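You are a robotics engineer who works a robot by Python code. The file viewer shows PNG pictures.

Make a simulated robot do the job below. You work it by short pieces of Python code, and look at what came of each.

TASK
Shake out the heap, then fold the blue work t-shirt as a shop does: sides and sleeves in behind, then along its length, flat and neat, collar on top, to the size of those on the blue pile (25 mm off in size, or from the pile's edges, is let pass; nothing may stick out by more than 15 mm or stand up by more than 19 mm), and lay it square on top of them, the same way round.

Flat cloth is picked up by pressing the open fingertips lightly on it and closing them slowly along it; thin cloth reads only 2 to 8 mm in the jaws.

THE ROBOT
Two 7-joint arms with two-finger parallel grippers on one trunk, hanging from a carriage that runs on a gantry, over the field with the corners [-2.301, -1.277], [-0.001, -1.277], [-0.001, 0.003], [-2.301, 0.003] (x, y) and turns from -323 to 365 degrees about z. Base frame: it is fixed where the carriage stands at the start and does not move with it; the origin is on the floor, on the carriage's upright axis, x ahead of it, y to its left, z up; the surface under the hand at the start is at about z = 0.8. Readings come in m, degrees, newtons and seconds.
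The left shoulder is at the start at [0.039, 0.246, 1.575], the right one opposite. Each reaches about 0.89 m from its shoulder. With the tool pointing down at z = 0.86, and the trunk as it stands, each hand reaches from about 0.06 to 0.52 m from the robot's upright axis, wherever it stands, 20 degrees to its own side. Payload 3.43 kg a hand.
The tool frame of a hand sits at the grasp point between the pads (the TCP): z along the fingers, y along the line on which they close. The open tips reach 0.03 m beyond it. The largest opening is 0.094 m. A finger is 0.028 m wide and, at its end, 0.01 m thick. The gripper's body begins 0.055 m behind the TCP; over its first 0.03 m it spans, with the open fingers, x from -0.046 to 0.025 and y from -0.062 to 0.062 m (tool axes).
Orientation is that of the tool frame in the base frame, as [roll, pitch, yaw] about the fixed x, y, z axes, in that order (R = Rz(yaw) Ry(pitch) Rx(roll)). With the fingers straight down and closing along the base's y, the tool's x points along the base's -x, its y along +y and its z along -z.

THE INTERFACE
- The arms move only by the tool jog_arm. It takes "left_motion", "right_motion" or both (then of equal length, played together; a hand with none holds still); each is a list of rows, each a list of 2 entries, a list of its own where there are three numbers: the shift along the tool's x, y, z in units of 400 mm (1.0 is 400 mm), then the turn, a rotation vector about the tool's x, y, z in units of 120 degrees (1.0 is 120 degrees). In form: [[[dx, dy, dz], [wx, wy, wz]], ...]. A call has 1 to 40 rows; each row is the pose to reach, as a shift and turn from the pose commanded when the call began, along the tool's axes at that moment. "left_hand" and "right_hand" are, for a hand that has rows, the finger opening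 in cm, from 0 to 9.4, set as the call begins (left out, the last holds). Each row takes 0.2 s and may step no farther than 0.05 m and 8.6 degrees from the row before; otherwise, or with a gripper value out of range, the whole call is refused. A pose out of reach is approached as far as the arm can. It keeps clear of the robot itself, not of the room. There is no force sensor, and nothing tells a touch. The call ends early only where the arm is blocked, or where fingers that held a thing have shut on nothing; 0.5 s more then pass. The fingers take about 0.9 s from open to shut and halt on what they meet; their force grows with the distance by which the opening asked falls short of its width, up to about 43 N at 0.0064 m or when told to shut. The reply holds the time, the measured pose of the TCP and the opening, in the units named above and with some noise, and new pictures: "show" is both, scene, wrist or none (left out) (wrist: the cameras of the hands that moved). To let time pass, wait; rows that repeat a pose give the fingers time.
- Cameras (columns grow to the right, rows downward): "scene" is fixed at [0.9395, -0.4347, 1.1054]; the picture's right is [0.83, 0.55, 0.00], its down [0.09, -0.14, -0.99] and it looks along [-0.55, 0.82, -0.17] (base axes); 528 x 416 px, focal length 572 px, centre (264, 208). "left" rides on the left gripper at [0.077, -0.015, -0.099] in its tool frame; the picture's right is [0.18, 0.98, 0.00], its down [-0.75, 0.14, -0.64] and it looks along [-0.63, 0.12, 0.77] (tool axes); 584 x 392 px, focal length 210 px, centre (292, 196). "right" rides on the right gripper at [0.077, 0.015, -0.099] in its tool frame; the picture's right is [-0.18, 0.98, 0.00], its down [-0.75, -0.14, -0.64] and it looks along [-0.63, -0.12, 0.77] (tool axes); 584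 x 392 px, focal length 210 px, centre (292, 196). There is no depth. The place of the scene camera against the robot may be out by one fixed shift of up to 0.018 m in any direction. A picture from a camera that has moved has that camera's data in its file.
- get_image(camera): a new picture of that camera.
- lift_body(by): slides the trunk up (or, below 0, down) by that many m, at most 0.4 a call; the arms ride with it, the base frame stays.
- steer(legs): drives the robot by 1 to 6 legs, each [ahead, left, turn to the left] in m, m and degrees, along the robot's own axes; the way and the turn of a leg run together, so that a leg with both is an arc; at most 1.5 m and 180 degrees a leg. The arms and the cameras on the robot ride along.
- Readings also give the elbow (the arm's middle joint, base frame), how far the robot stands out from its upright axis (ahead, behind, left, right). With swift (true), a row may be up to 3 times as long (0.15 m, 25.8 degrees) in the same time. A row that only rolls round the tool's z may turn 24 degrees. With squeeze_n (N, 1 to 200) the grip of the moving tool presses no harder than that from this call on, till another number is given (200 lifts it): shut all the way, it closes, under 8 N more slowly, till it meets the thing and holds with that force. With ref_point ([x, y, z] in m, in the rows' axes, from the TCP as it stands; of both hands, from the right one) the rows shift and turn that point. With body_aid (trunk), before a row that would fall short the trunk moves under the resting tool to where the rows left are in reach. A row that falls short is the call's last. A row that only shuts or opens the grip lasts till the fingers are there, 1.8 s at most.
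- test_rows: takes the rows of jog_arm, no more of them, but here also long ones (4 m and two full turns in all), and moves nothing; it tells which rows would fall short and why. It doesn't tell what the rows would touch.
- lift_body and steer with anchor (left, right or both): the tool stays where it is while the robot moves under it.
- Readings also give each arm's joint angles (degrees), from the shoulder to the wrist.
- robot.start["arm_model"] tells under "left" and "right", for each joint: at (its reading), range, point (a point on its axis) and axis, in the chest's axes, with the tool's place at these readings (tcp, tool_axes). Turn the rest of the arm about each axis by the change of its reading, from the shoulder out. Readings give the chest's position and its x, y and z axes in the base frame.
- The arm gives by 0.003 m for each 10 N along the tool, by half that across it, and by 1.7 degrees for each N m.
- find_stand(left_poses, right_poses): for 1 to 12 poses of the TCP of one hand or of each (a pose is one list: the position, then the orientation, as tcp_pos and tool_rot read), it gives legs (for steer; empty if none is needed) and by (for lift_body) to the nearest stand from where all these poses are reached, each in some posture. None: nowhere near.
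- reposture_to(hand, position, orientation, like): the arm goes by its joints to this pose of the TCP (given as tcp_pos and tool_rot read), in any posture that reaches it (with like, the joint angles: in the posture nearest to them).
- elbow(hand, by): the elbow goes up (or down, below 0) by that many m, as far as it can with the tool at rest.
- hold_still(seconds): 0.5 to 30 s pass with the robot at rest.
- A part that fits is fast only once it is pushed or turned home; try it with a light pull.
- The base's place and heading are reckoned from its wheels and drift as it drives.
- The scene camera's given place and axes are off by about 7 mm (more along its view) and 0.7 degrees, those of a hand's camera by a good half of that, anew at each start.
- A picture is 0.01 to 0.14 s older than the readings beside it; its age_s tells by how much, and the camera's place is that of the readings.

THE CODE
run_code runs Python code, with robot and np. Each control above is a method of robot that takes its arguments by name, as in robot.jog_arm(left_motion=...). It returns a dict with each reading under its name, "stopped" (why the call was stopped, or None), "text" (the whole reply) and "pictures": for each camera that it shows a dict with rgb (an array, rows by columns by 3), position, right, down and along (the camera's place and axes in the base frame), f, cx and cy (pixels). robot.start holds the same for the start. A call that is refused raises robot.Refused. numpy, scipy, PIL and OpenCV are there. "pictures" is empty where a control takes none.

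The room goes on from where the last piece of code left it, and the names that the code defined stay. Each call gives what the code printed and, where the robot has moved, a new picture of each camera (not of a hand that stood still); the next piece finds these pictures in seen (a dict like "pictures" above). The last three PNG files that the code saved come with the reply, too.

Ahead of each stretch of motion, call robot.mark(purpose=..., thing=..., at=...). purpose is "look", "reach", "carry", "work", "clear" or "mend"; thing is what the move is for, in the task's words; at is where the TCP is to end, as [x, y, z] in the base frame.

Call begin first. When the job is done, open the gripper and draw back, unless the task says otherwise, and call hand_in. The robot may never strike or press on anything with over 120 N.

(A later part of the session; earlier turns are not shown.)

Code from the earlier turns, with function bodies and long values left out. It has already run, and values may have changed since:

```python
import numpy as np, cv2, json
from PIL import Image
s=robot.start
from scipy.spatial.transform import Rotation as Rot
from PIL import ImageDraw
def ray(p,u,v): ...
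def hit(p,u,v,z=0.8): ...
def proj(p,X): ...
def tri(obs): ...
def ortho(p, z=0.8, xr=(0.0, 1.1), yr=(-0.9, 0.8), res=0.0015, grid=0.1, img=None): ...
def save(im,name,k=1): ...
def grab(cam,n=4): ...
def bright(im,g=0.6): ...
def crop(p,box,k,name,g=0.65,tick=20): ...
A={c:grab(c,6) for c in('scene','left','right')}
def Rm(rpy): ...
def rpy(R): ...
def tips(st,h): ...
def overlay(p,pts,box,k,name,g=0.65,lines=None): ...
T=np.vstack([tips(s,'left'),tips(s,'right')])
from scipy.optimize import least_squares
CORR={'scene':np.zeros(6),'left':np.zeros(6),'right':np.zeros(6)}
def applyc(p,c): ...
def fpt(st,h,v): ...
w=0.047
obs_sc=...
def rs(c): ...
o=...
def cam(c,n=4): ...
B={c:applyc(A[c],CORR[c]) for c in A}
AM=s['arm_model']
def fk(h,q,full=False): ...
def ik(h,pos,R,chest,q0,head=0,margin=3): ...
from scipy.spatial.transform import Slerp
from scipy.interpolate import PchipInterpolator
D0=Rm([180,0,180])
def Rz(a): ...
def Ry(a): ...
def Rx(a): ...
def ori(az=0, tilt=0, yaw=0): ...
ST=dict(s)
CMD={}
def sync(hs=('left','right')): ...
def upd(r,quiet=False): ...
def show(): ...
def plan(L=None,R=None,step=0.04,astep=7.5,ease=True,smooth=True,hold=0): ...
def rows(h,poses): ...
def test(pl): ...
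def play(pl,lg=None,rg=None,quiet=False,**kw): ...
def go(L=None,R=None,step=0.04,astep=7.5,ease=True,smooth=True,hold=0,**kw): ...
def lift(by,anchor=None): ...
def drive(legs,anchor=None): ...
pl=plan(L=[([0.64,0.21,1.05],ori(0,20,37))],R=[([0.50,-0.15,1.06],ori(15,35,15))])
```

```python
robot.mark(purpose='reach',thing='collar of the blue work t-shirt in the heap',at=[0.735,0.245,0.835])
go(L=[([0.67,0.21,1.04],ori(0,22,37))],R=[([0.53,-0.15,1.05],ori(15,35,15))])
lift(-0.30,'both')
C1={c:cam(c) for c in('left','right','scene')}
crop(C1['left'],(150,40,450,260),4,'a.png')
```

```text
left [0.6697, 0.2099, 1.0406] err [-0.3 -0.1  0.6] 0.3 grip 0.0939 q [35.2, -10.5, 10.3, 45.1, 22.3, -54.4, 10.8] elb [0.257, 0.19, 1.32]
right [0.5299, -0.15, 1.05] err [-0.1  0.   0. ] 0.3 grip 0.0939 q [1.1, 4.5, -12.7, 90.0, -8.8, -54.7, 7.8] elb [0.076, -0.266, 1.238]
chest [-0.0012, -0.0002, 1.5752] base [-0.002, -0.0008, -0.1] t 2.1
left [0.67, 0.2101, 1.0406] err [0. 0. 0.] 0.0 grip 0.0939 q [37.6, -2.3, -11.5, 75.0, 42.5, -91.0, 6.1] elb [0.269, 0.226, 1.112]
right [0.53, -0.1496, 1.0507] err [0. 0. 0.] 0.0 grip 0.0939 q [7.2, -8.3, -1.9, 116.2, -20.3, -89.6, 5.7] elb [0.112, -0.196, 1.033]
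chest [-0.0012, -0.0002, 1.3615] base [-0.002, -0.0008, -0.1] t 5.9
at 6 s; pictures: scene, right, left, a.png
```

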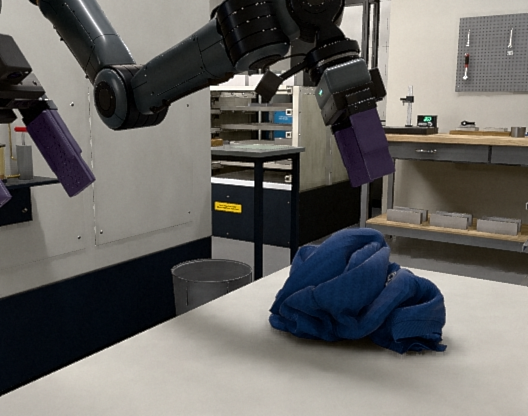

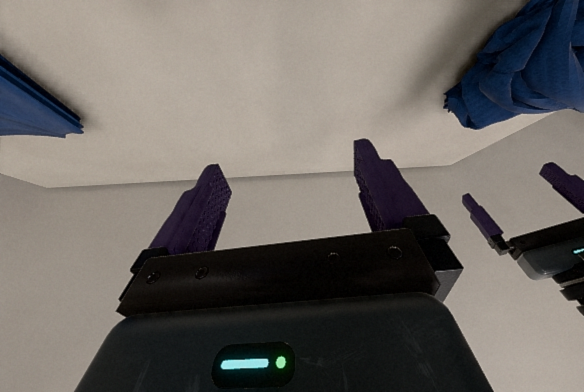

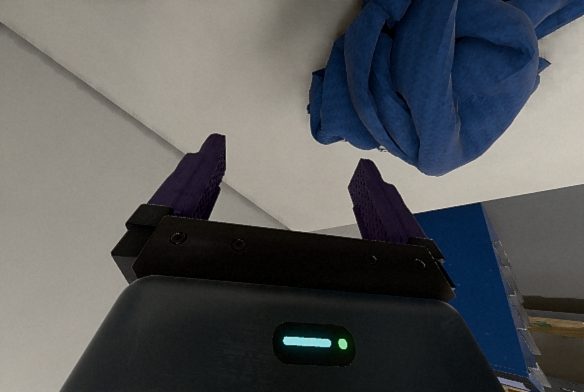

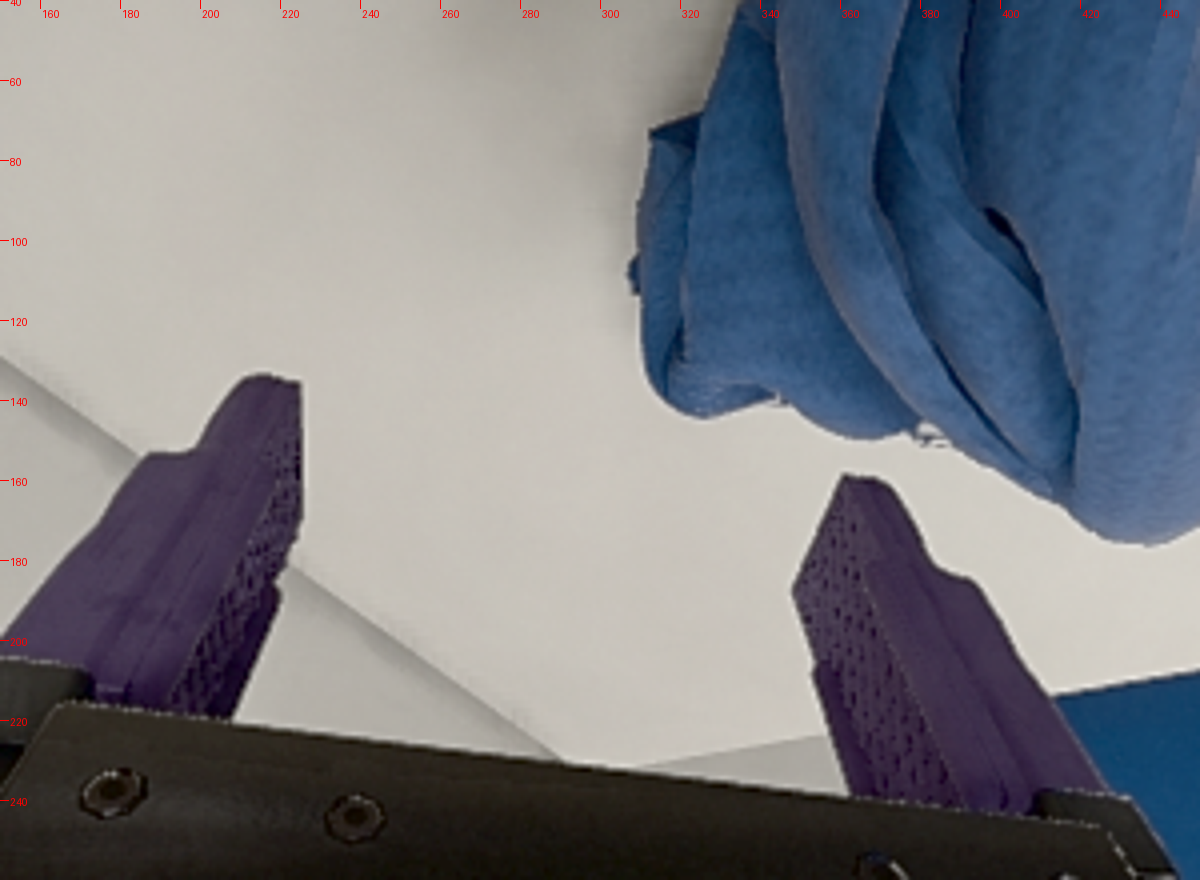

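```python
print(tri([(C1['scene'],402,353),(C1['left'],312.5,72.5)]))
print(tri([(C1['scene'],397,312),(C1['left'],323,75)]))
print(tri([(C1['scene'],438,290),(C1['left'],321,128)]))
print(tri([(C1['scene'],442,320),(C1['left'],315,135)]))
print(tri([(C1['scene'],446,347),(C1['left'],307.5,110)]))
save(ortho(C1['left'],z=0.83,xr=(0.55,0.85),yr=(0.1,0.45),res=0.0004,grid=0.05,img=bright(C1['left']['rgb'])),'a.png')
crop(C1['right'],(420,20,584,140),6,'b.png')
for tl in(25,30,35):
    Rg=ori(0,tl,15); test(plan(L=[([0.705,0.243,0.90],Rg),([0.725,0.243,0.84],Rg)]))
```

```text
(array([0.72622772, 0.21442278, 0.80345597]), [array([ 0.3, -0.1]), array([ 0.1, -0.3])])
(array([0.70679361, 0.22070375, 0.84616041]), [array([-6.5,  2.8]), array([-3. ,  7.4])])
(array([0.7430741 , 0.27042479, 0.86651567]), [array([-5.3,  3.5]), array([-2.4,  5.3])])
(array([0.76062387, 0.27833138, 0.83734568]), [array([ 5. , -3.7]), array([ 1.9, -4.8])])
(array([0.76829335, 0.25311415, 0.80724484]), [array([ 0.2, -0.1]), array([ 0.1, -0.1])])
7 rows: every row is in reach
7 rows: every row is in reach
7 rows: every row is in reach
at 6 s; pictures: scene, a.png, b.png
```

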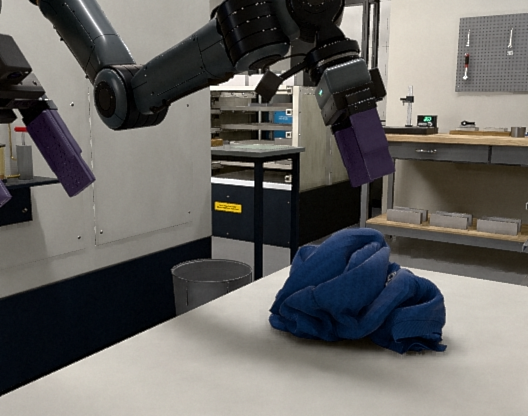

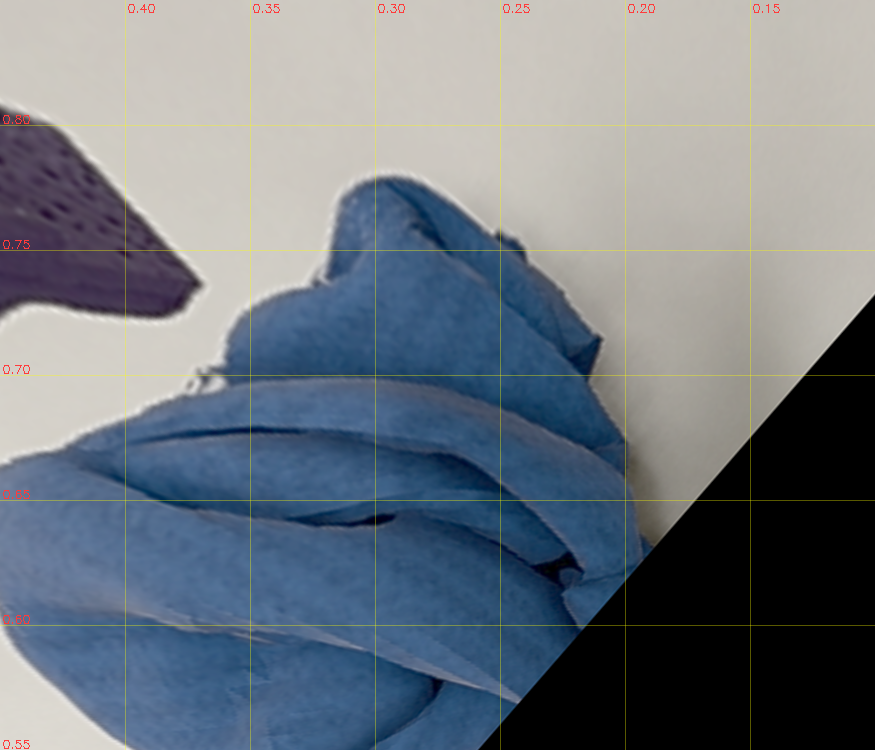

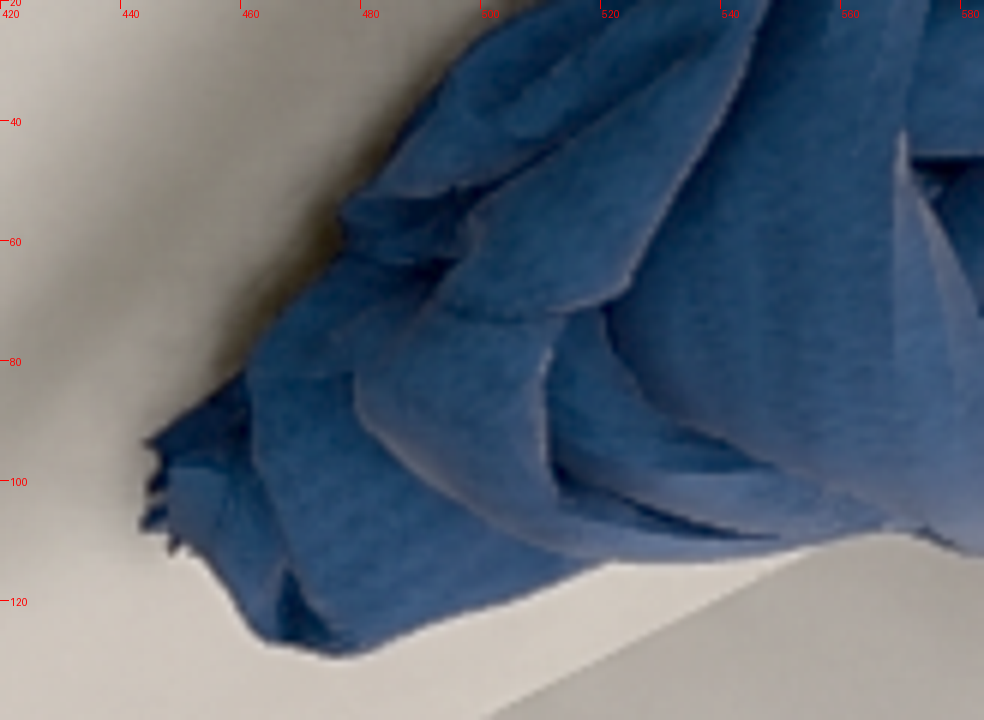

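```python
lift(-0.08)
Rg=ori(40,22,40)
pl=plan(L=[([0.728,0.226,0.905],Rg),([0.736,0.232,0.838],Rg)],step=0.03);r=test(pl)
if 'every row' in r['text']:
    play(pl,lg=6.0)
    C2={c:cam(c,2) for c in('left','scene')}
    crop(C2['scene'],(300,200,528,380),4,'a.png')
```

```text
left [0.6704, 0.2095, 0.961] err [0. 0. 0.] 0.0 grip 0.0939 q [37.5, -2.2, -11.5, 75.1, 41.7, -91.1, 6.9] elb [0.269, 0.227, 1.031]
right [0.53, -0.15, 0.971] err [0. 0. 0.] 0.0 grip 0.0939 q [7.1, -8.4, -1.8, 116.3, -20.2, -89.7, 5.5] elb [0.111, -0.196, 0.953]
chest [-0.001, -0.0003, 1.2811] base [-0.0019, -0.0008, -0.1] t 7.5
7 rows: every row is in reach
left [0.7382, 0.2315, 0.8457] err [ 2.2 -0.5  7.7] 0.5 grip 0.0601 q [60.3, -5.9, -11.6, 14.3, 20.9, -59.3, 32.4] elb [0.346, 0.205, 1.141]
right [0.5311, -0.1494, 0.9701] err [ 1.1  0.6 -0.9] 0.0 grip 0.0939 q [7.1, -8.3, -1.9, 116.1, -20.2, -89.5, 5.6] elb [0.111, -0.197, 0.953]
chest [-0.0004, 0.0001, 1.2814] base [-0.002, -0.0009, -0.1] t 9.4
at 10 s; pictures: scene, right, left, a.png
```

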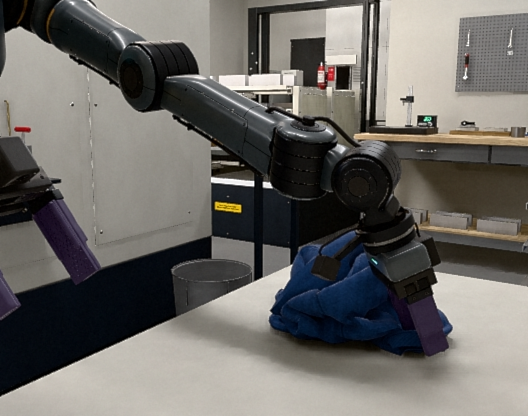

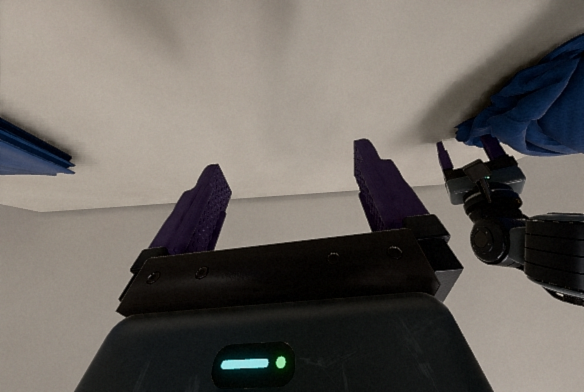

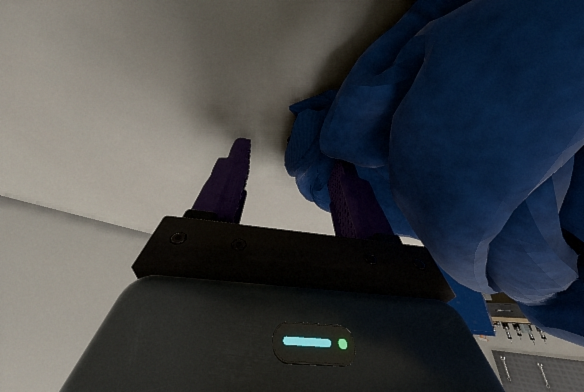

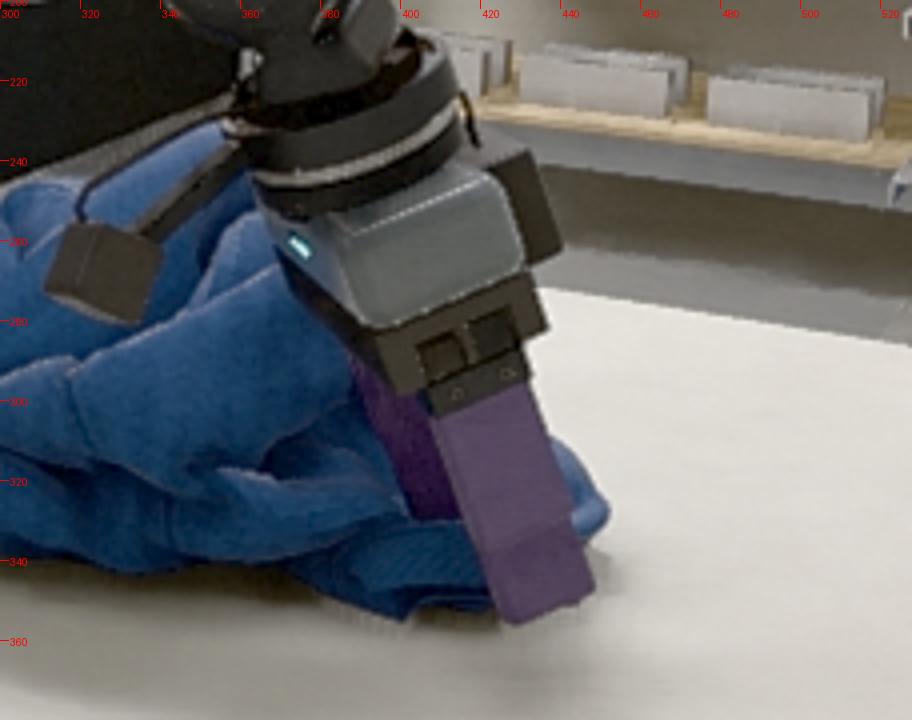

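```python
go(L=[([0.736,0.232,0.843],Rg)],hold=5,lg=0)
```

```text
left [0.7383, 0.2322, 0.8463] err [2.3 0.2 3.3] 0.3 grip 0.0026 q [60.1, -5.9, -10.5, 15.1, 21.3, -59.5, 31.4] elb [0.346, 0.206, 1.14]
right [0.531, -0.1493, 0.9707] err [ 1.   0.7 -0.3] 0.0 grip 0.0939 q [7.2, -8.3, -1.9, 116.1, -20.2, -89.6, 5.6] elb [0.112, -0.196, 0.953]
chest [-0.0005, 0.0001, 1.2811] base [-0.002, -0.0008, -0.1] t 10.8
at 11 s; pictures: scene, left
```

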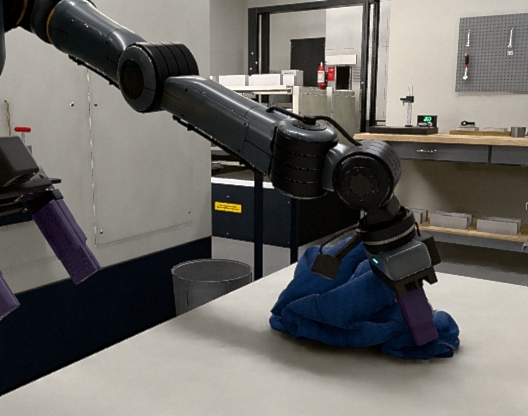

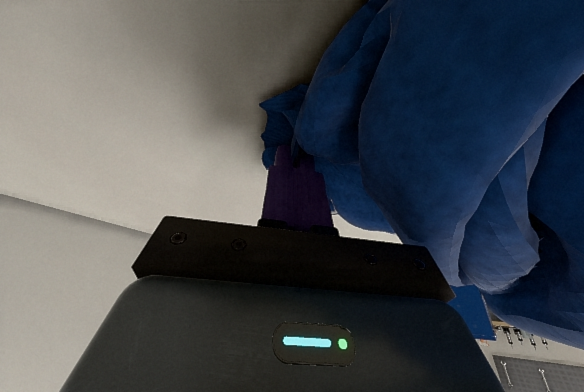

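```python
robot.mark(purpose='work',thing='lift the heap by its collar to shake it out',at=[0.60,0.20,1.56])
pl=plan(L=[([0.72,0.23,0.95],ori(35,25,35)),([0.60,0.20,1.22],ori(10,50,10))],R=[([0.52,-0.16,1.0],ori(25,45,25)),([0.48,-0.14,1.08],ori(55,62,55))],step=0.04);r=test(pl)
if 'every row' in r['text']:
    play(pl); lift(0.34)
```

```text
12 rows: right hand would fall short: row 3, 4, 5, 6, 7, 8, 9, 10, 11, 12 (row 3: the arm would meet the robot's body; short by 0.005 m and 2.0 degrees; another posture of the arm reaches the last pose; with body_aid the robot looks for a place from which the rows are in reach)
at 11 s; pictures: scene
```

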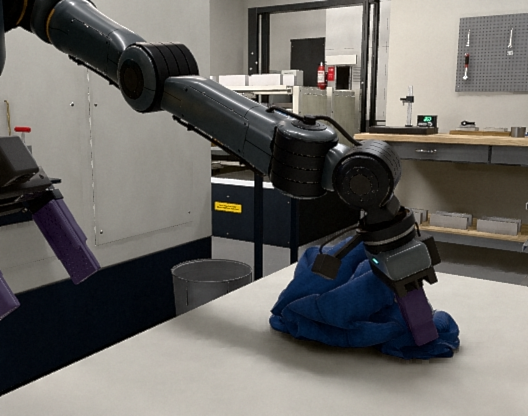

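```python
Lk=[([0.72,0.23,0.95],ori(35,25,35)),([0.60,0.20,1.22],ori(10,50,10))]
for Rk in([([0.55,-0.15,1.0],ori(22,45,22)),([0.56,-0.12,1.08],ori(55,62,55))],
          [([0.56,-0.15,1.0],ori(15,45,15)),([0.58,-0.10,1.08],ori(45,65,45))],
          [([0.56,-0.17,1.0],ori(15,50,15)),([0.58,-0.16,1.08],ori(60,65,60))]):
    test(plan(L=Lk,R=Rk))
```

```text
12 rows: right hand would fall short: row 3, 4, 5, 6, 7, 8, 9, 10, 11, 12 (row 3: the arm would meet the robot's body; short by 0.012 m and 4.0 degrees; another posture of the arm reaches the last pose; with body_aid the robot looks for a place from which the rows are in reach)
12 rows: right hand would fall short: row 4 (row 4: the arm would meet the robot's body; short by 0.006 m and 2.0 degrees; another posture of the arm reaches the last pose; with body_aid the robot looks for a place from which the rows are in reach)
12 rows: right hand would fall short: row 4 (row 4: the arm would meet the robot's body; short by 0.004 m and 2.0 degrees; another posture of the arm reaches the last pose; with body_aid the robot looks for a place from which the rows are in reach)
at 11 s; pictures: scene
```

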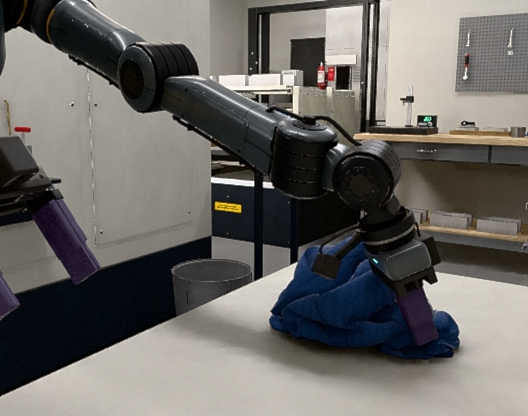

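```python
r=robot.elbow(hand='right',by=0.05);upd(r)
pl=plan(L=Lk,R=[([0.53,-0.16,1.0],ori(25,45,25)),([0.52,-0.14,1.08],ori(62,62,62))]);r=test(pl)
if 'every row' in r['text']:
    play(pl); lift(0.34)
```

```text
left [0.7382, 0.2321, 0.8463] err [2.2 0.1 3.3] 0.3 grip 0.0026 q [59.6, -5.6, -11.2, 16.1, 20.6, -60.1, 32.3] elb [0.345, 0.207, 1.137]
right [0.5306, -0.1493, 0.9703] err [ 0.6  0.7 -0.7] 0.0 grip 0.0939 q [18.9, 5.0, -29.9, 110.4, 80.7, -94.1, -63.1] elb [0.174, -0.26, 0.969]
chest [-0.0007, 0.0001, 1.2813] base [-0.002, -0.0008, -0.1] t 13.4
12 rows: right hand would fall short: row 3, 4, 5, 6, 7, 8, 9, 10, 11, 12 (row 3: the arm would meet the robot's body; short by 0.008 m and 4.0 degrees; another posture of the arm reaches the last pose; with body_aid the robot looks for a place from which the rows are in reach)
at 13 s; pictures: scene
```

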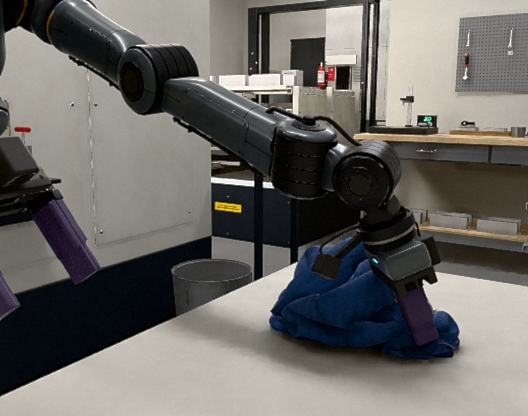

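```python
pl=plan(L=Lk);r=test(pl)
if 'every row' in r['text']:
    play(pl); lift(0.34)
```

```text
12 rows: every row is in reach
left [0.5994, 0.2014, 1.2195] err [-0.6  1.4 -0.5] 0.3 grip 0.0026 q [41.7, 11.9, -19.3, 115.3, 5.5, -106.7, 22.1] elb [0.283, 0.306, 1.051]
right [0.5302, -0.1498, 0.9703] err [ 0.2  0.2 -0.7] 0.1 grip 0.0939 q [19.0, 5.3, -30.1, 110.5, 80.6, -94.3, -62.7] elb [0.175, -0.262, 0.969]
chest [-0.0011, -0.0002, 1.2807] base [-0.002, -0.0008, -0.1] t 16.7
left [0.5998, 0.2018, 1.5587] err [0. 0. 0.] 0.0 grip 0.0026 q [41.5, 11.6, -18.8, 115.3, 4.5, -106.6, 22.6] elb [0.282, 0.304, 1.39]
right [0.5298, -0.1498, 1.309] err [0. 0. 0.] 0.0 grip 0.0939 q [19.0, 5.2, -30.2, 110.3, 81.5, -94.2, -63.6] elb [0.175, -0.261, 1.309]
chest [-0.0012, -0.0003, 1.6208] base [-0.002, -0.0009, -0.1] t 21.5
at 22 s; pictures: scene, right, left
```

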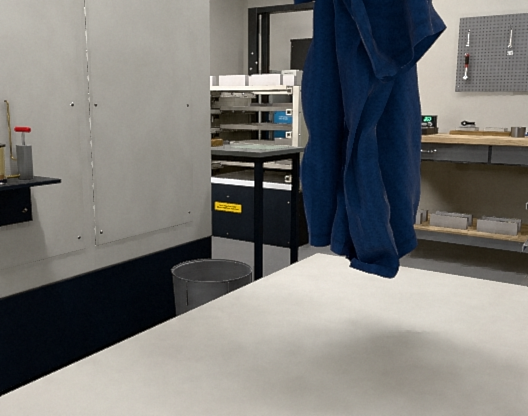

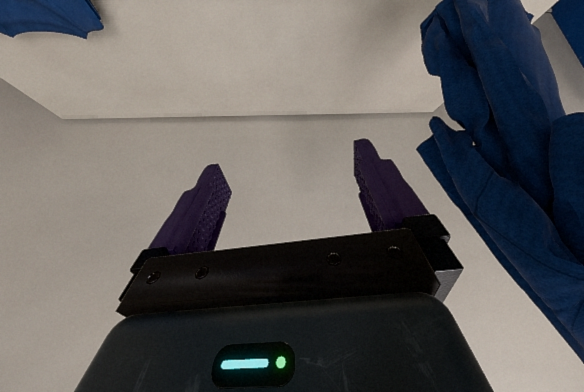

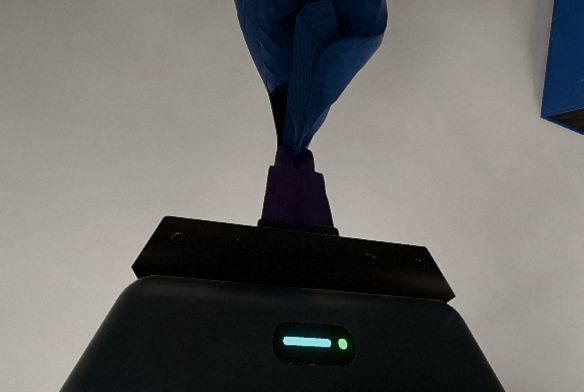

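```python
def view(p,look,up=(0,0,1),f=500,size=(700,900),g=0.55):
    # re-aim a picture: virtual pinhole camera at the same place
    a=np.array(look,float)-p['position'];a/=np.linalg.norm(a)
    r=np.cross(a,up);r/=np.linalg.norm(r);d=np.cross(a,r)
    W,H=size;U,V=np.meshgrid(np.arange(W)+.5,np.arange(H)+.5)
    P=p['position']+a+r*((U-W/2)/f)[...,None]+d*((V-H/2)/f)[...,None]
    uv,zz=proj(p,P);uv[zz<0.01]=-10
    im=cv2.remap(p['rgb'],(uv[...,0]-.5).astype(np.float32),(uv[...,1]-.5).astype(np.float32),cv2.INTER_CUBIC)
    return dict(rgb=im,position=p['position'],right=r,down=d,along=a,f=f,cx=W/2,cy=H/2)
def showv(q,name,g=0.55,tick=50,pts=None):
    I=Image.fromarray(bright(q['rgb'],g));D=ImageDraw.Draw(I)
    for u in range(0,I.width,tick): D.line([(u,0),(u,8)],fill=(255,0,0));D.text((u+2,8),str(u),fill=(255,0,0))
    for v in range(0,I.height,tick): D.line([(0,v),(8,v)],fill=(255,0,0));D.text((10,v-4),str(v),fill=(255,0,0))
    if pts is not None:
        for (u,v) in proj(q,pts)[0]: D.ellipse([u-3,v-3,u+3,v+3],outline=(255,255,0))
    I.save(name)
C3={c:cam(c,5) for c in('left','right','scene')}
V3=view(C3['right'],[0.62,0.2,1.25],f=600,size=(700,1100));showv(V3,'a.png')
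crop(C3['scene'],(280,0,470,290),4,'b.png',g=0.5)
crop(C3['left'],(200,0,420,190),5,'c.png',g=0.45)
ch=np.array(ST['chest position'])
for pos,o in(([0.52,-0.12,1.38],ori(65,70,65)),([0.56,-0.10,1.38],ori(70,70,70)),([0.58,-0.08,1.38],ori(75,75,75))):
    for q0 in([20,10,-20,90,40,-40,0],[20,30,-40,90,40,-20,0],[20,10,-20,90,-40,-40,0]):
        q,e,ea=ik('right',pos,o,ch,np.array(q0,float));print(pos,q.round(0),round(e,1),round(ea,1),(fk('right',q,True)[2][3]+ch).round(2))
```

```text
[0.52, -0.12, 1.38] [ 27.  49. -31. 110. -44.   4.  53.] 0.0 0.0 [ 0.17 -0.49  1.42]
[0.52, -0.12, 1.38] [ 36.  56. -46. 111. -33.   7.  58.] 0.0 0.0 [ 0.18 -0.51  1.46]
[0.52, -0.12, 1.38] [ 18.  25.  -3. 106. -73.  -8.  42.] 0.0 0.0 [ 0.17 -0.39  1.34]
[0.56, -0.1, 1.38] [ 36.  41. -34.  97. -52.   8.  47.] 0.0 0.0 [ 0.22 -0.45  1.42]
[0.56, -0.1, 1.38] [ 44.  48. -49.  99. -40.  13.  53.] 0.0 0.0 [ 0.22 -0.48  1.46]
[0.56, -0.1, 1.38] [ 28.  21.  -6.  93. -77.  -7.  35.] 0.0 0.0 [ 0.22 -0.36  1.36]
[0.58, -0.08, 1.38] [ 40.  36. -36.  88. -53.  16.  41.] 0.0 0.0 [ 0.24 -0.43  1.42]
[0.58, -0.08, 1.38] [ 48.  42. -52.  90. -40.  22.  49.] 0.0 0.0 [ 0.25 -0.46  1.46]
[0.58, -0.08, 1.38] [ 33.  17.  -7.  82. -78.  -2.  27.] 0.0 0.0 [ 0.24 -0.34  1.37]
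at 23 s; pictures: a.png, b.png, c.png
```

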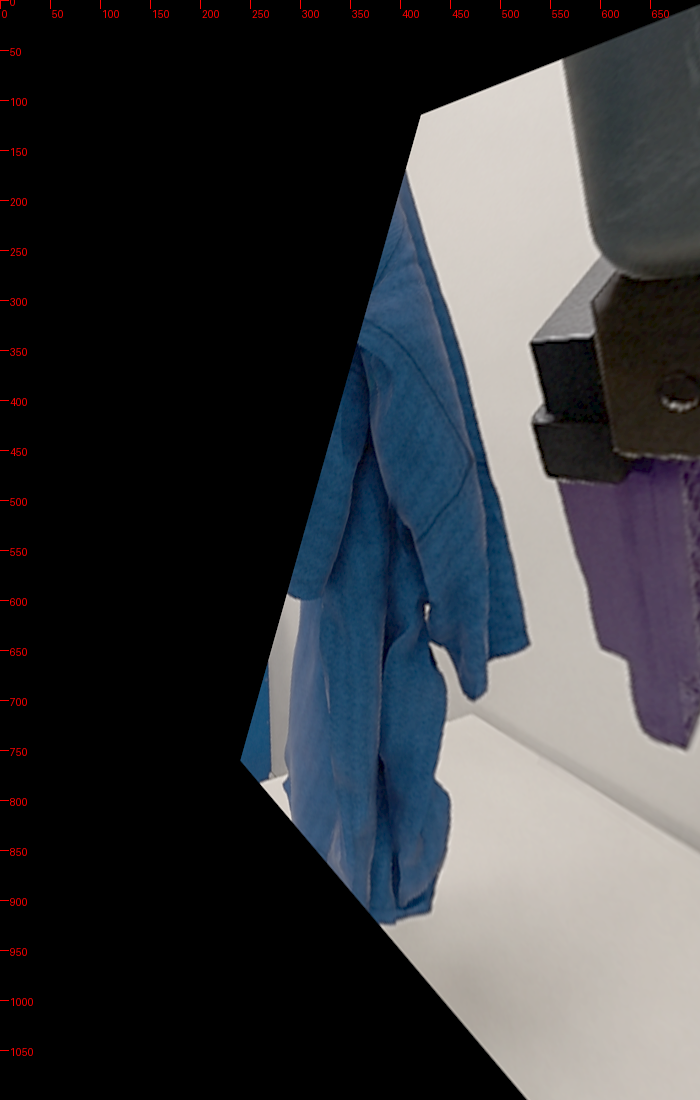

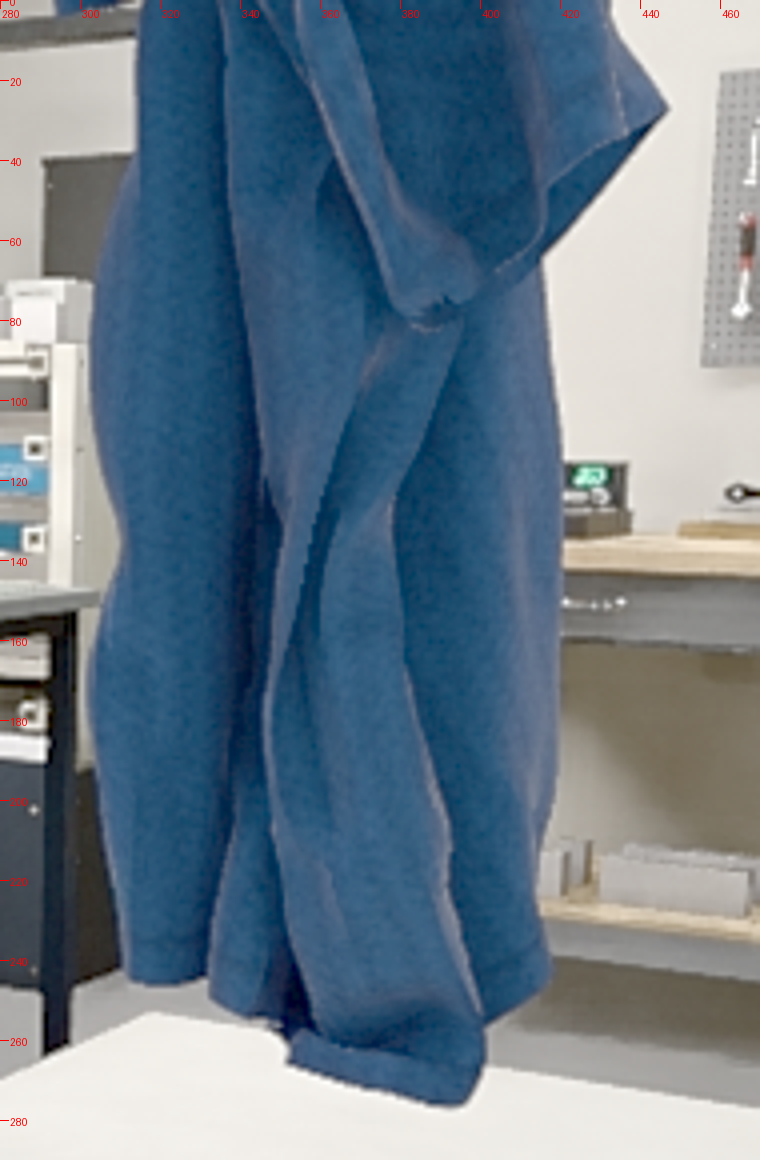

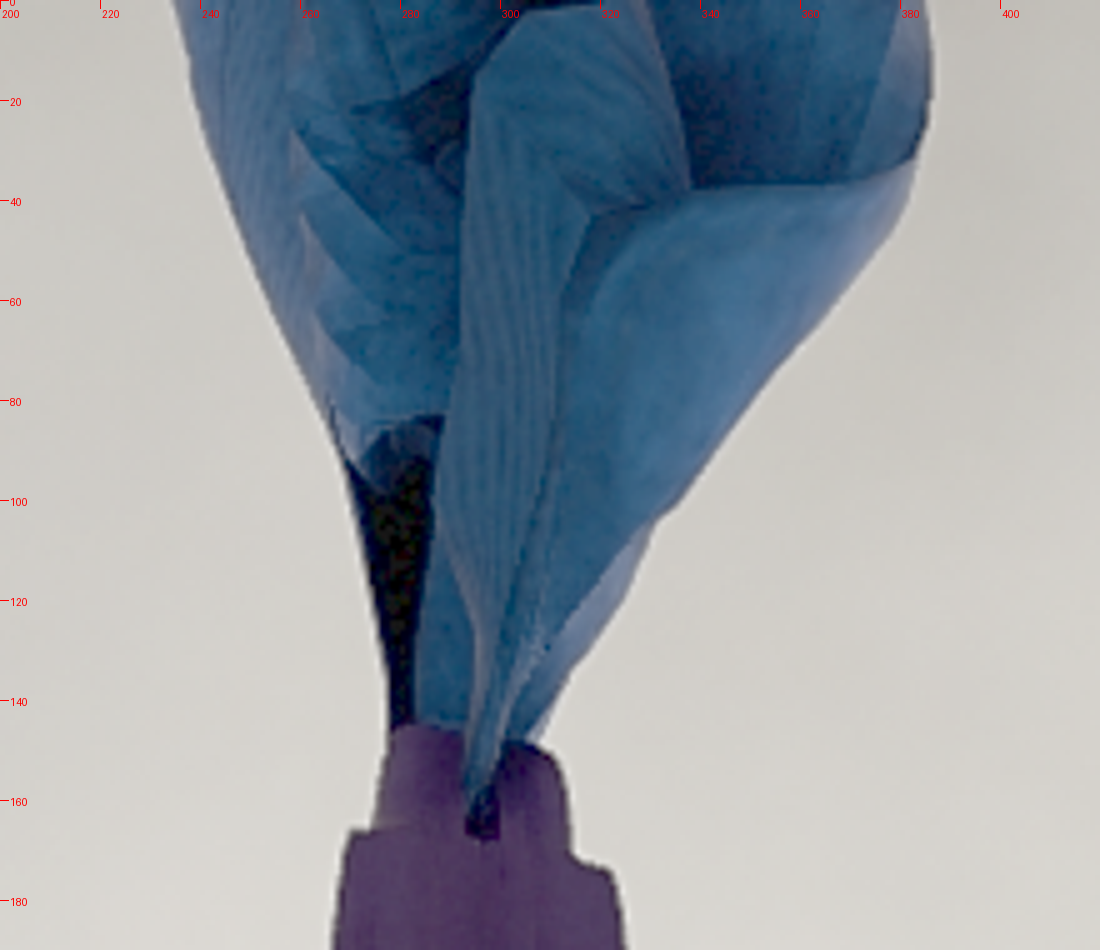

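```python
robot.mark(purpose='reach',thing='shoulder of the hanging t-shirt',at=[0.57,-0.03,1.37])
def repost(h,pos,R,like=None):
    kw={} if like is None else {'like':[float(x) for x in like]}
    r=robot.reposture_to(hand=h,position=[float(x) for x in pos],orientation=[float(x) for x in rpy(R)],**kw); upd(r,True); sync([h]); show(); return r
pos=[0.57,-0.03,1.37];o=ori(75,68,75)
q,e,ea=ik('right',pos,o,ch,np.array([35,35,-35,90,-50,10,40.]));print(q.round(0),e,ea)
repost('right',pos,o,q)
C4={c:cam(c,5) for c in('right','scene')}
V4=view(C4['right'],[0.62,0.2,1.33],f=600,size=(700,1100));showv(V4,'a.png')
```

```text
[ 42.  31. -39.  90. -55.   5.  44.] 0.00019788474484212532 0.0001257112809766285
left [0.5996, 0.2018, 1.5589] err [-0.2  0.   0.2] 0.0 grip 0.0026 q [41.5, 11.6, -18.8, 115.3, 4.5, -106.6, 22.6] elb [0.282, 0.304, 1.391]
right [0.5694, -0.0308, 1.3693] err [0. 0. 0.] 0.0 grip 0.0939 q [42.0, 30.8, -38.6, 89.9, -55.6, 4.6, 43.6] elb [0.258, -0.403, 1.414]
chest [-0.0013, -0.0003, 1.6215] base [-0.002, -0.0008, -0.1] t 26.7
at 27 s; pictures: scene, right, a.png
```

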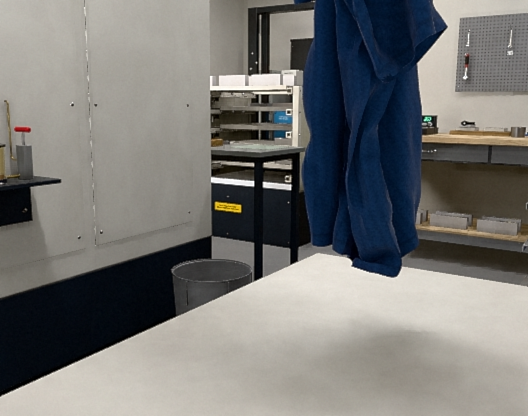

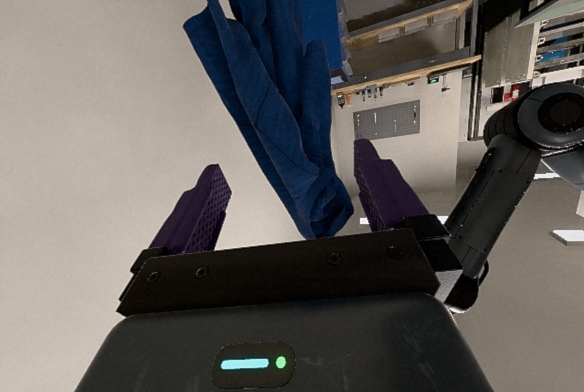

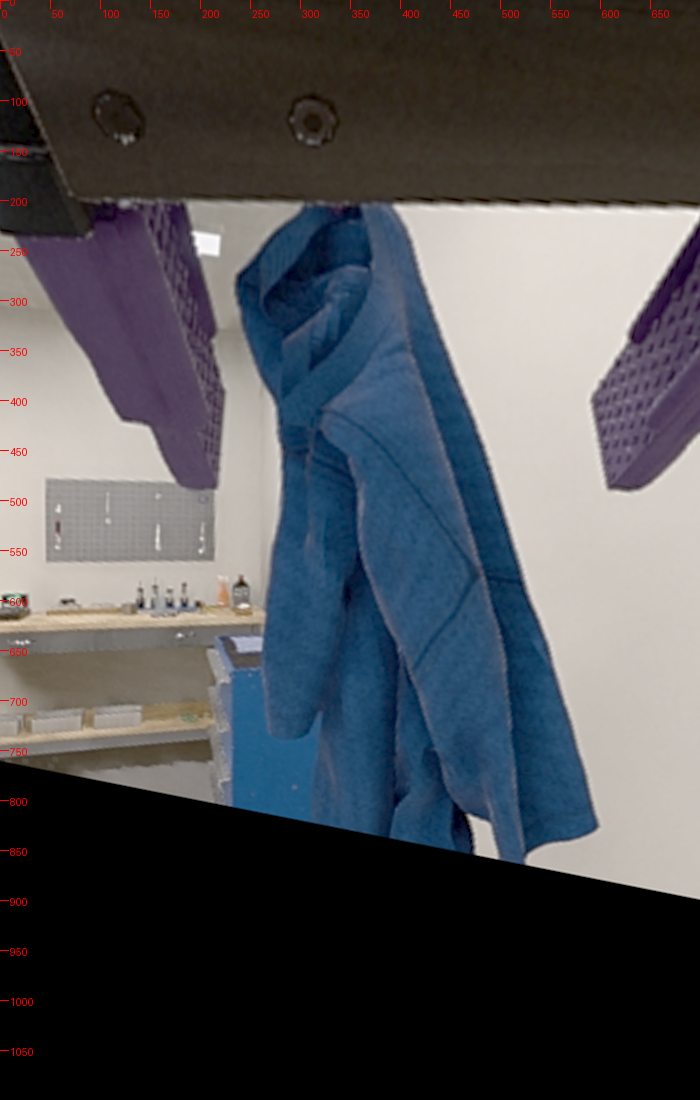

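```python
for nm,a,b in(('S1',(471,461),(478,575)),('armL',(423,541),(414,668)),('armR',(495,465),(524,582)),('cuffR',(529,646),(597,827)),('seamtop',(372,324),(352,424))):
    print(nm,tri([(V3,*a),(V4,*b)]))
print('cuffR',tri([(V4,597,827),(C4['scene'],447,27)]))
V4b=view(C4['right'],[0.65,0.16,1.36],f=1300,size=(800,1000));showv(V4b,'a.png',g=0.5)
```

```text
S1 (array([0.6641805 , 0.12507044, 1.31742884]), [array([ 0.2, -1.1]), array([-0.2,  1.4])])
armL (array([0.63253845, 0.13075632, 1.27028116]), [array([ 0.1, -3.8]), array([-0.2,  5. ])])
armR (array([0.70040774, 0.14154335, 1.31234814]), [array([ 0.2, -1.1]), array([-0.1,  1.3])])
cuffR (array([0.75598159, 0.1517243 , 1.16734235]), [array([-0.5, -1.9]), array([0.8, 2.9])])
seamtop (array([0.60816488, 0.15441251, 1.39636388]), [array([-0.5,  2. ]), array([ 0.4, -2.3])])
cuffR (array([0.76702257, 0.16151657, 1.1700731 ]), [array([  5.3, -11.4]), array([-4.6,  6.8])])
at 27 s; pictures: a.png
```

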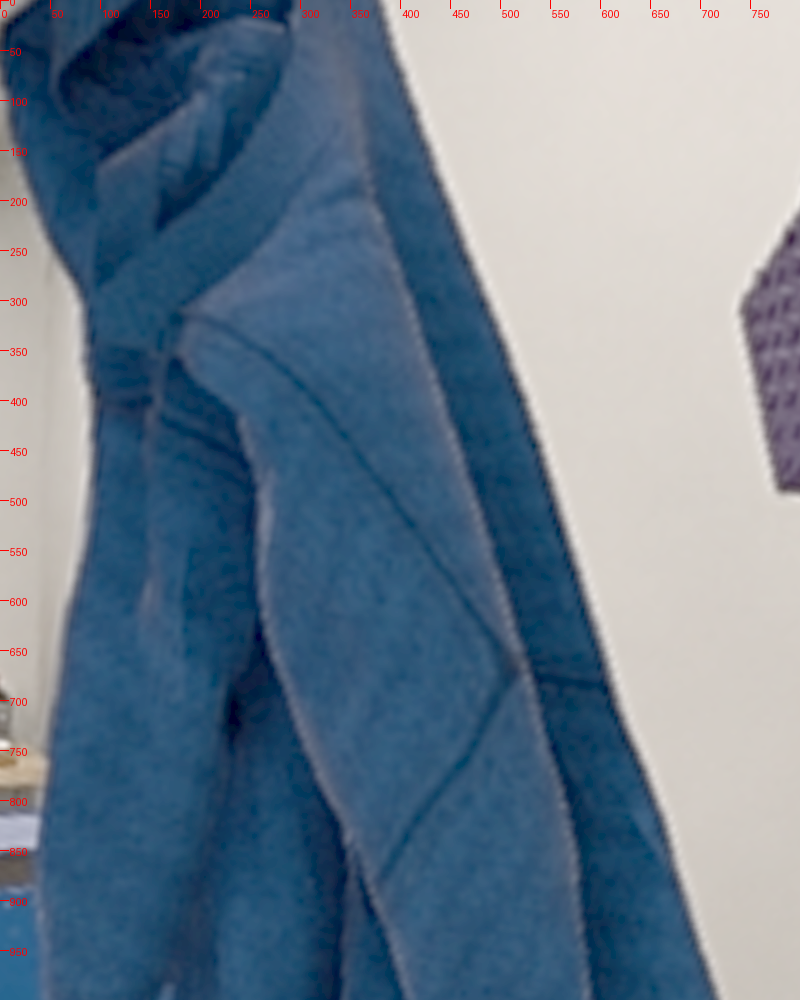

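```python
tipL=CMD['left'][0]+CMD['left'][1][:,2]*0.025
RL=Rz(-35)@CMD['left'][1]; pL=tipL+np.array([0,0.0,0])-RL[:,2]*0.025
pl=plan(L=[(pL,RL)],R=[([0.585,-0.01,1.33],ori(78,80,78))],step=0.02,astep=5);r=test(pl)
if 'every row' in r['text']:
    play(pl,rg=7.0)
    import time; time.sleep(2)
    C5={c:cam(c,3) for c in('right','scene')}
    V5=view(C5['right'],[0.61,0.13,1.33],f=800,size=(800,1000));showv(V5,'a.png',g=0.5)
```

```text
9 rows: left hand would fall short: row 4, 5, 6, 7, 8, 9 (row 4: the arm would meet the robot's body; short by 0.002 m and 4.0 degrees; another posture of the arm reaches the last pose; with body_aid the robot looks for a place from which the rows are in reach)
at 27 s; pictures: scene
```

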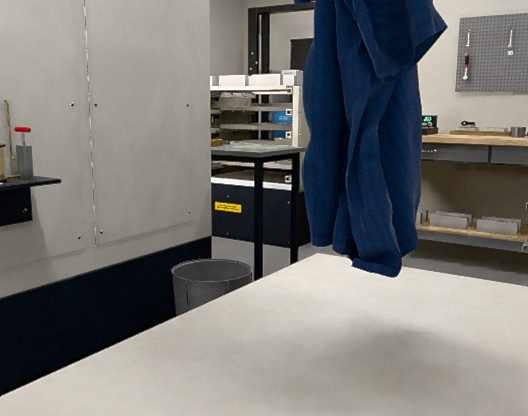

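```python
for o in(ori(5,50,-35),ori(0,55,-35),ori(-10,65,-35),ori(-25,85,-25)):
    pL=tipL-o[:,2]*0.025
    print(o[:,1].round(2)); test(plan(L=[(pL,o)],R=[([0.585,-0.01,1.33],ori(78,80,78))],step=0.02,astep=5))
```

```text
[0.34 0.8  0.49]
10 rows: left hand would fall short: row 5, 6, 7, 8, 9, 10 (row 5: the arm would meet the robot's body; short by 0.0 m and 7.0 degrees; another posture of the arm reaches the last pose; with body_aid the robot looks for a place from which the rows are in reach)
[0.33 0.82 0.47]
10 rows: every row is in reach
[0.33 0.86 0.38]
10 rows: every row is in reach
[0.42 0.91 0.  ]
11 rows: every row is in reach
at 27 s; pictures: scene
```

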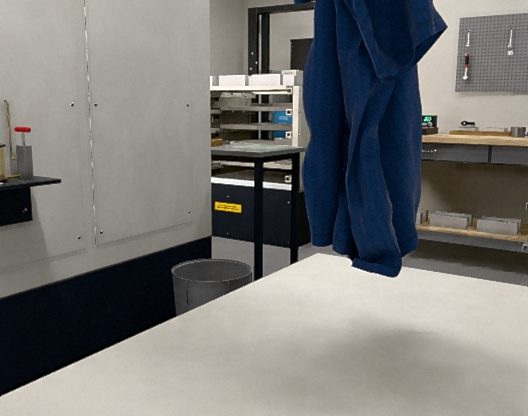

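```python
import time
o=ori(-25,85,-25);pL=tipL-o[:,2]*0.025
go(L=[(pL,o)],R=[([0.585,-0.01,1.33],ori(78,80,78))],step=0.02,astep=5,rg=7.0)
time.sleep(2.5)
C5={c:cam(c,3) for c in('right','scene')}
V5=view(C5['right'],[0.61,0.13,1.33],f=800,size=(800,1000));showv(V5,'a.png',g=0.5)
```

```text
left [0.5959, 0.216, 1.5453] err [-0.1  0.4  0.6] 0.1 grip 0.0026 q [26.3, -3.7, 24.6, 118.3, -70.9, -44.4, 39.9] elb [0.214, 0.237, 1.33]
right [0.5857, -0.0092, 1.3304] err [0.7 0.8 0.4] 0.2 grip 0.07 q [39.6, 24.9, -40.2, 75.7, -49.7, 19.3, 30.5] elb [0.259, -0.371, 1.393]
chest [-0.0012, -0.0003, 1.621] base [-0.002, -0.0009, -0.1] t 30.9
at 32 s; pictures: scene, right, left, a.png
```

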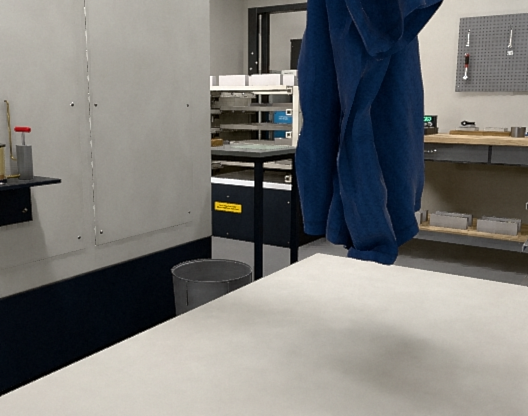

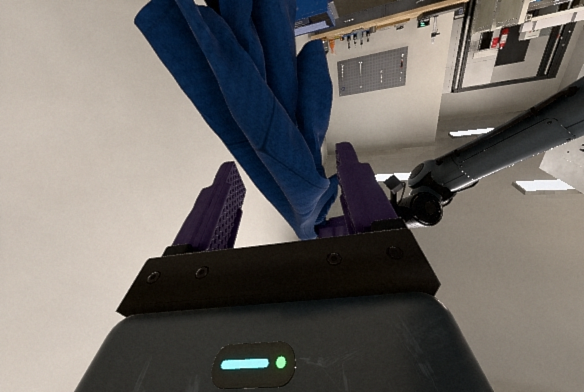

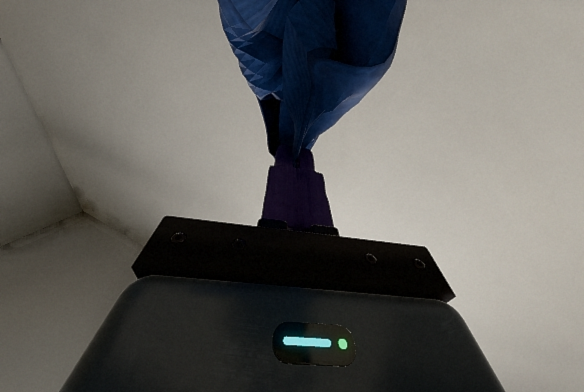

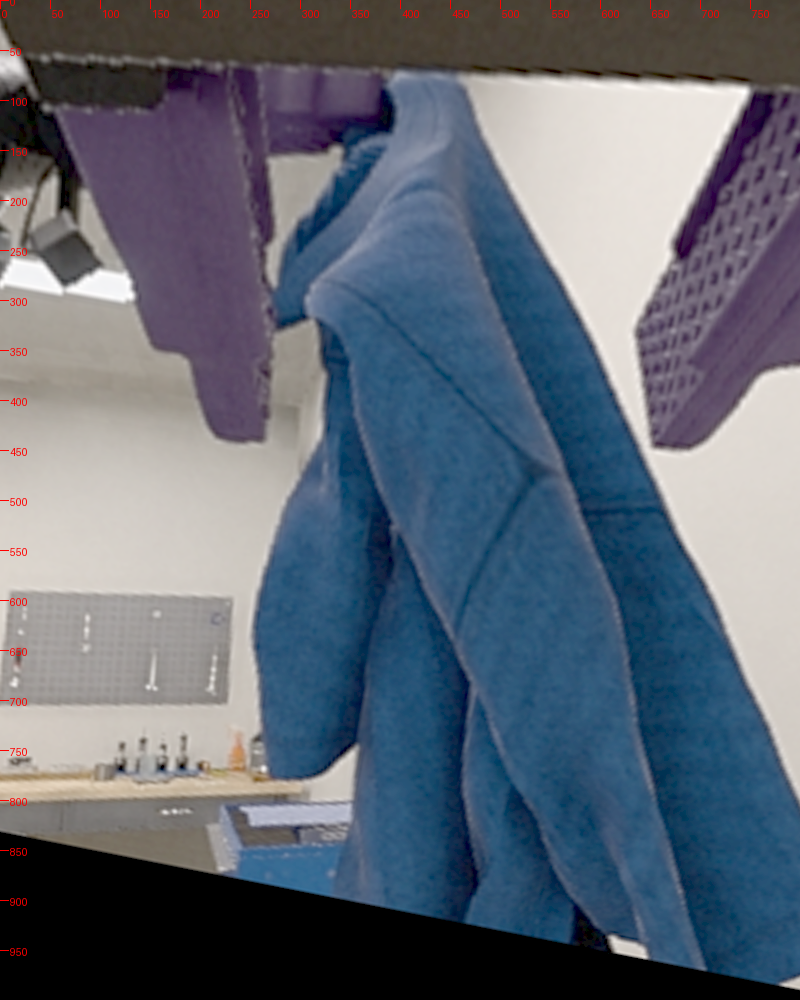

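```python
d=ray(V5,541,476)
for t in(0.22,0.24,0.26,0.28):
    X=V5['position']+t*d;print(t,X.round(3),np.linalg.norm(X-tipL).round(3))
RR=ori(88,86,88)
pl=plan(R=[([0.640,0.035,1.335],RR)],step=0.025,astep=5);r=test(pl)
if 'every row' in r['text']:
    play(pl);time.sleep(1)
    C6={c:cam(c,3) for c in('right',)}
    V6=view(C6['right'],[0.64,0.12,1.33],f=600,size=(800,900));showv(V6,'a.png',g=0.5)
```

```text
0.22 [0.636 0.079 1.326] 0.251
0.24 [0.644 0.097 1.332] 0.238
0.26 [0.653 0.114 1.337] 0.227
0.28 [0.661 0.132 1.342] 0.218
4 rows: every row is in reach
left [0.5959, 0.2157, 1.5451] err [-0.1  0.1  0.4] 0.1 grip 0.0026 q [26.3, -3.8, 24.6, 118.3, -71.0, -44.5, 39.9] elb [0.215, 0.236, 1.33]
right [0.6404, 0.0353, 1.3361] err [0.4 0.3 1.1] 0.1 grip 0.07 q [62.3, 8.8, -60.5, 32.9, -54.2, 49.3, 19.1] elb [0.346, -0.271, 1.477]
chest [-0.0013, -0.0003, 1.621] base [-0.002, -0.0009, -0.1] t 33.2
at 34 s; pictures: scene, right, a.png
```

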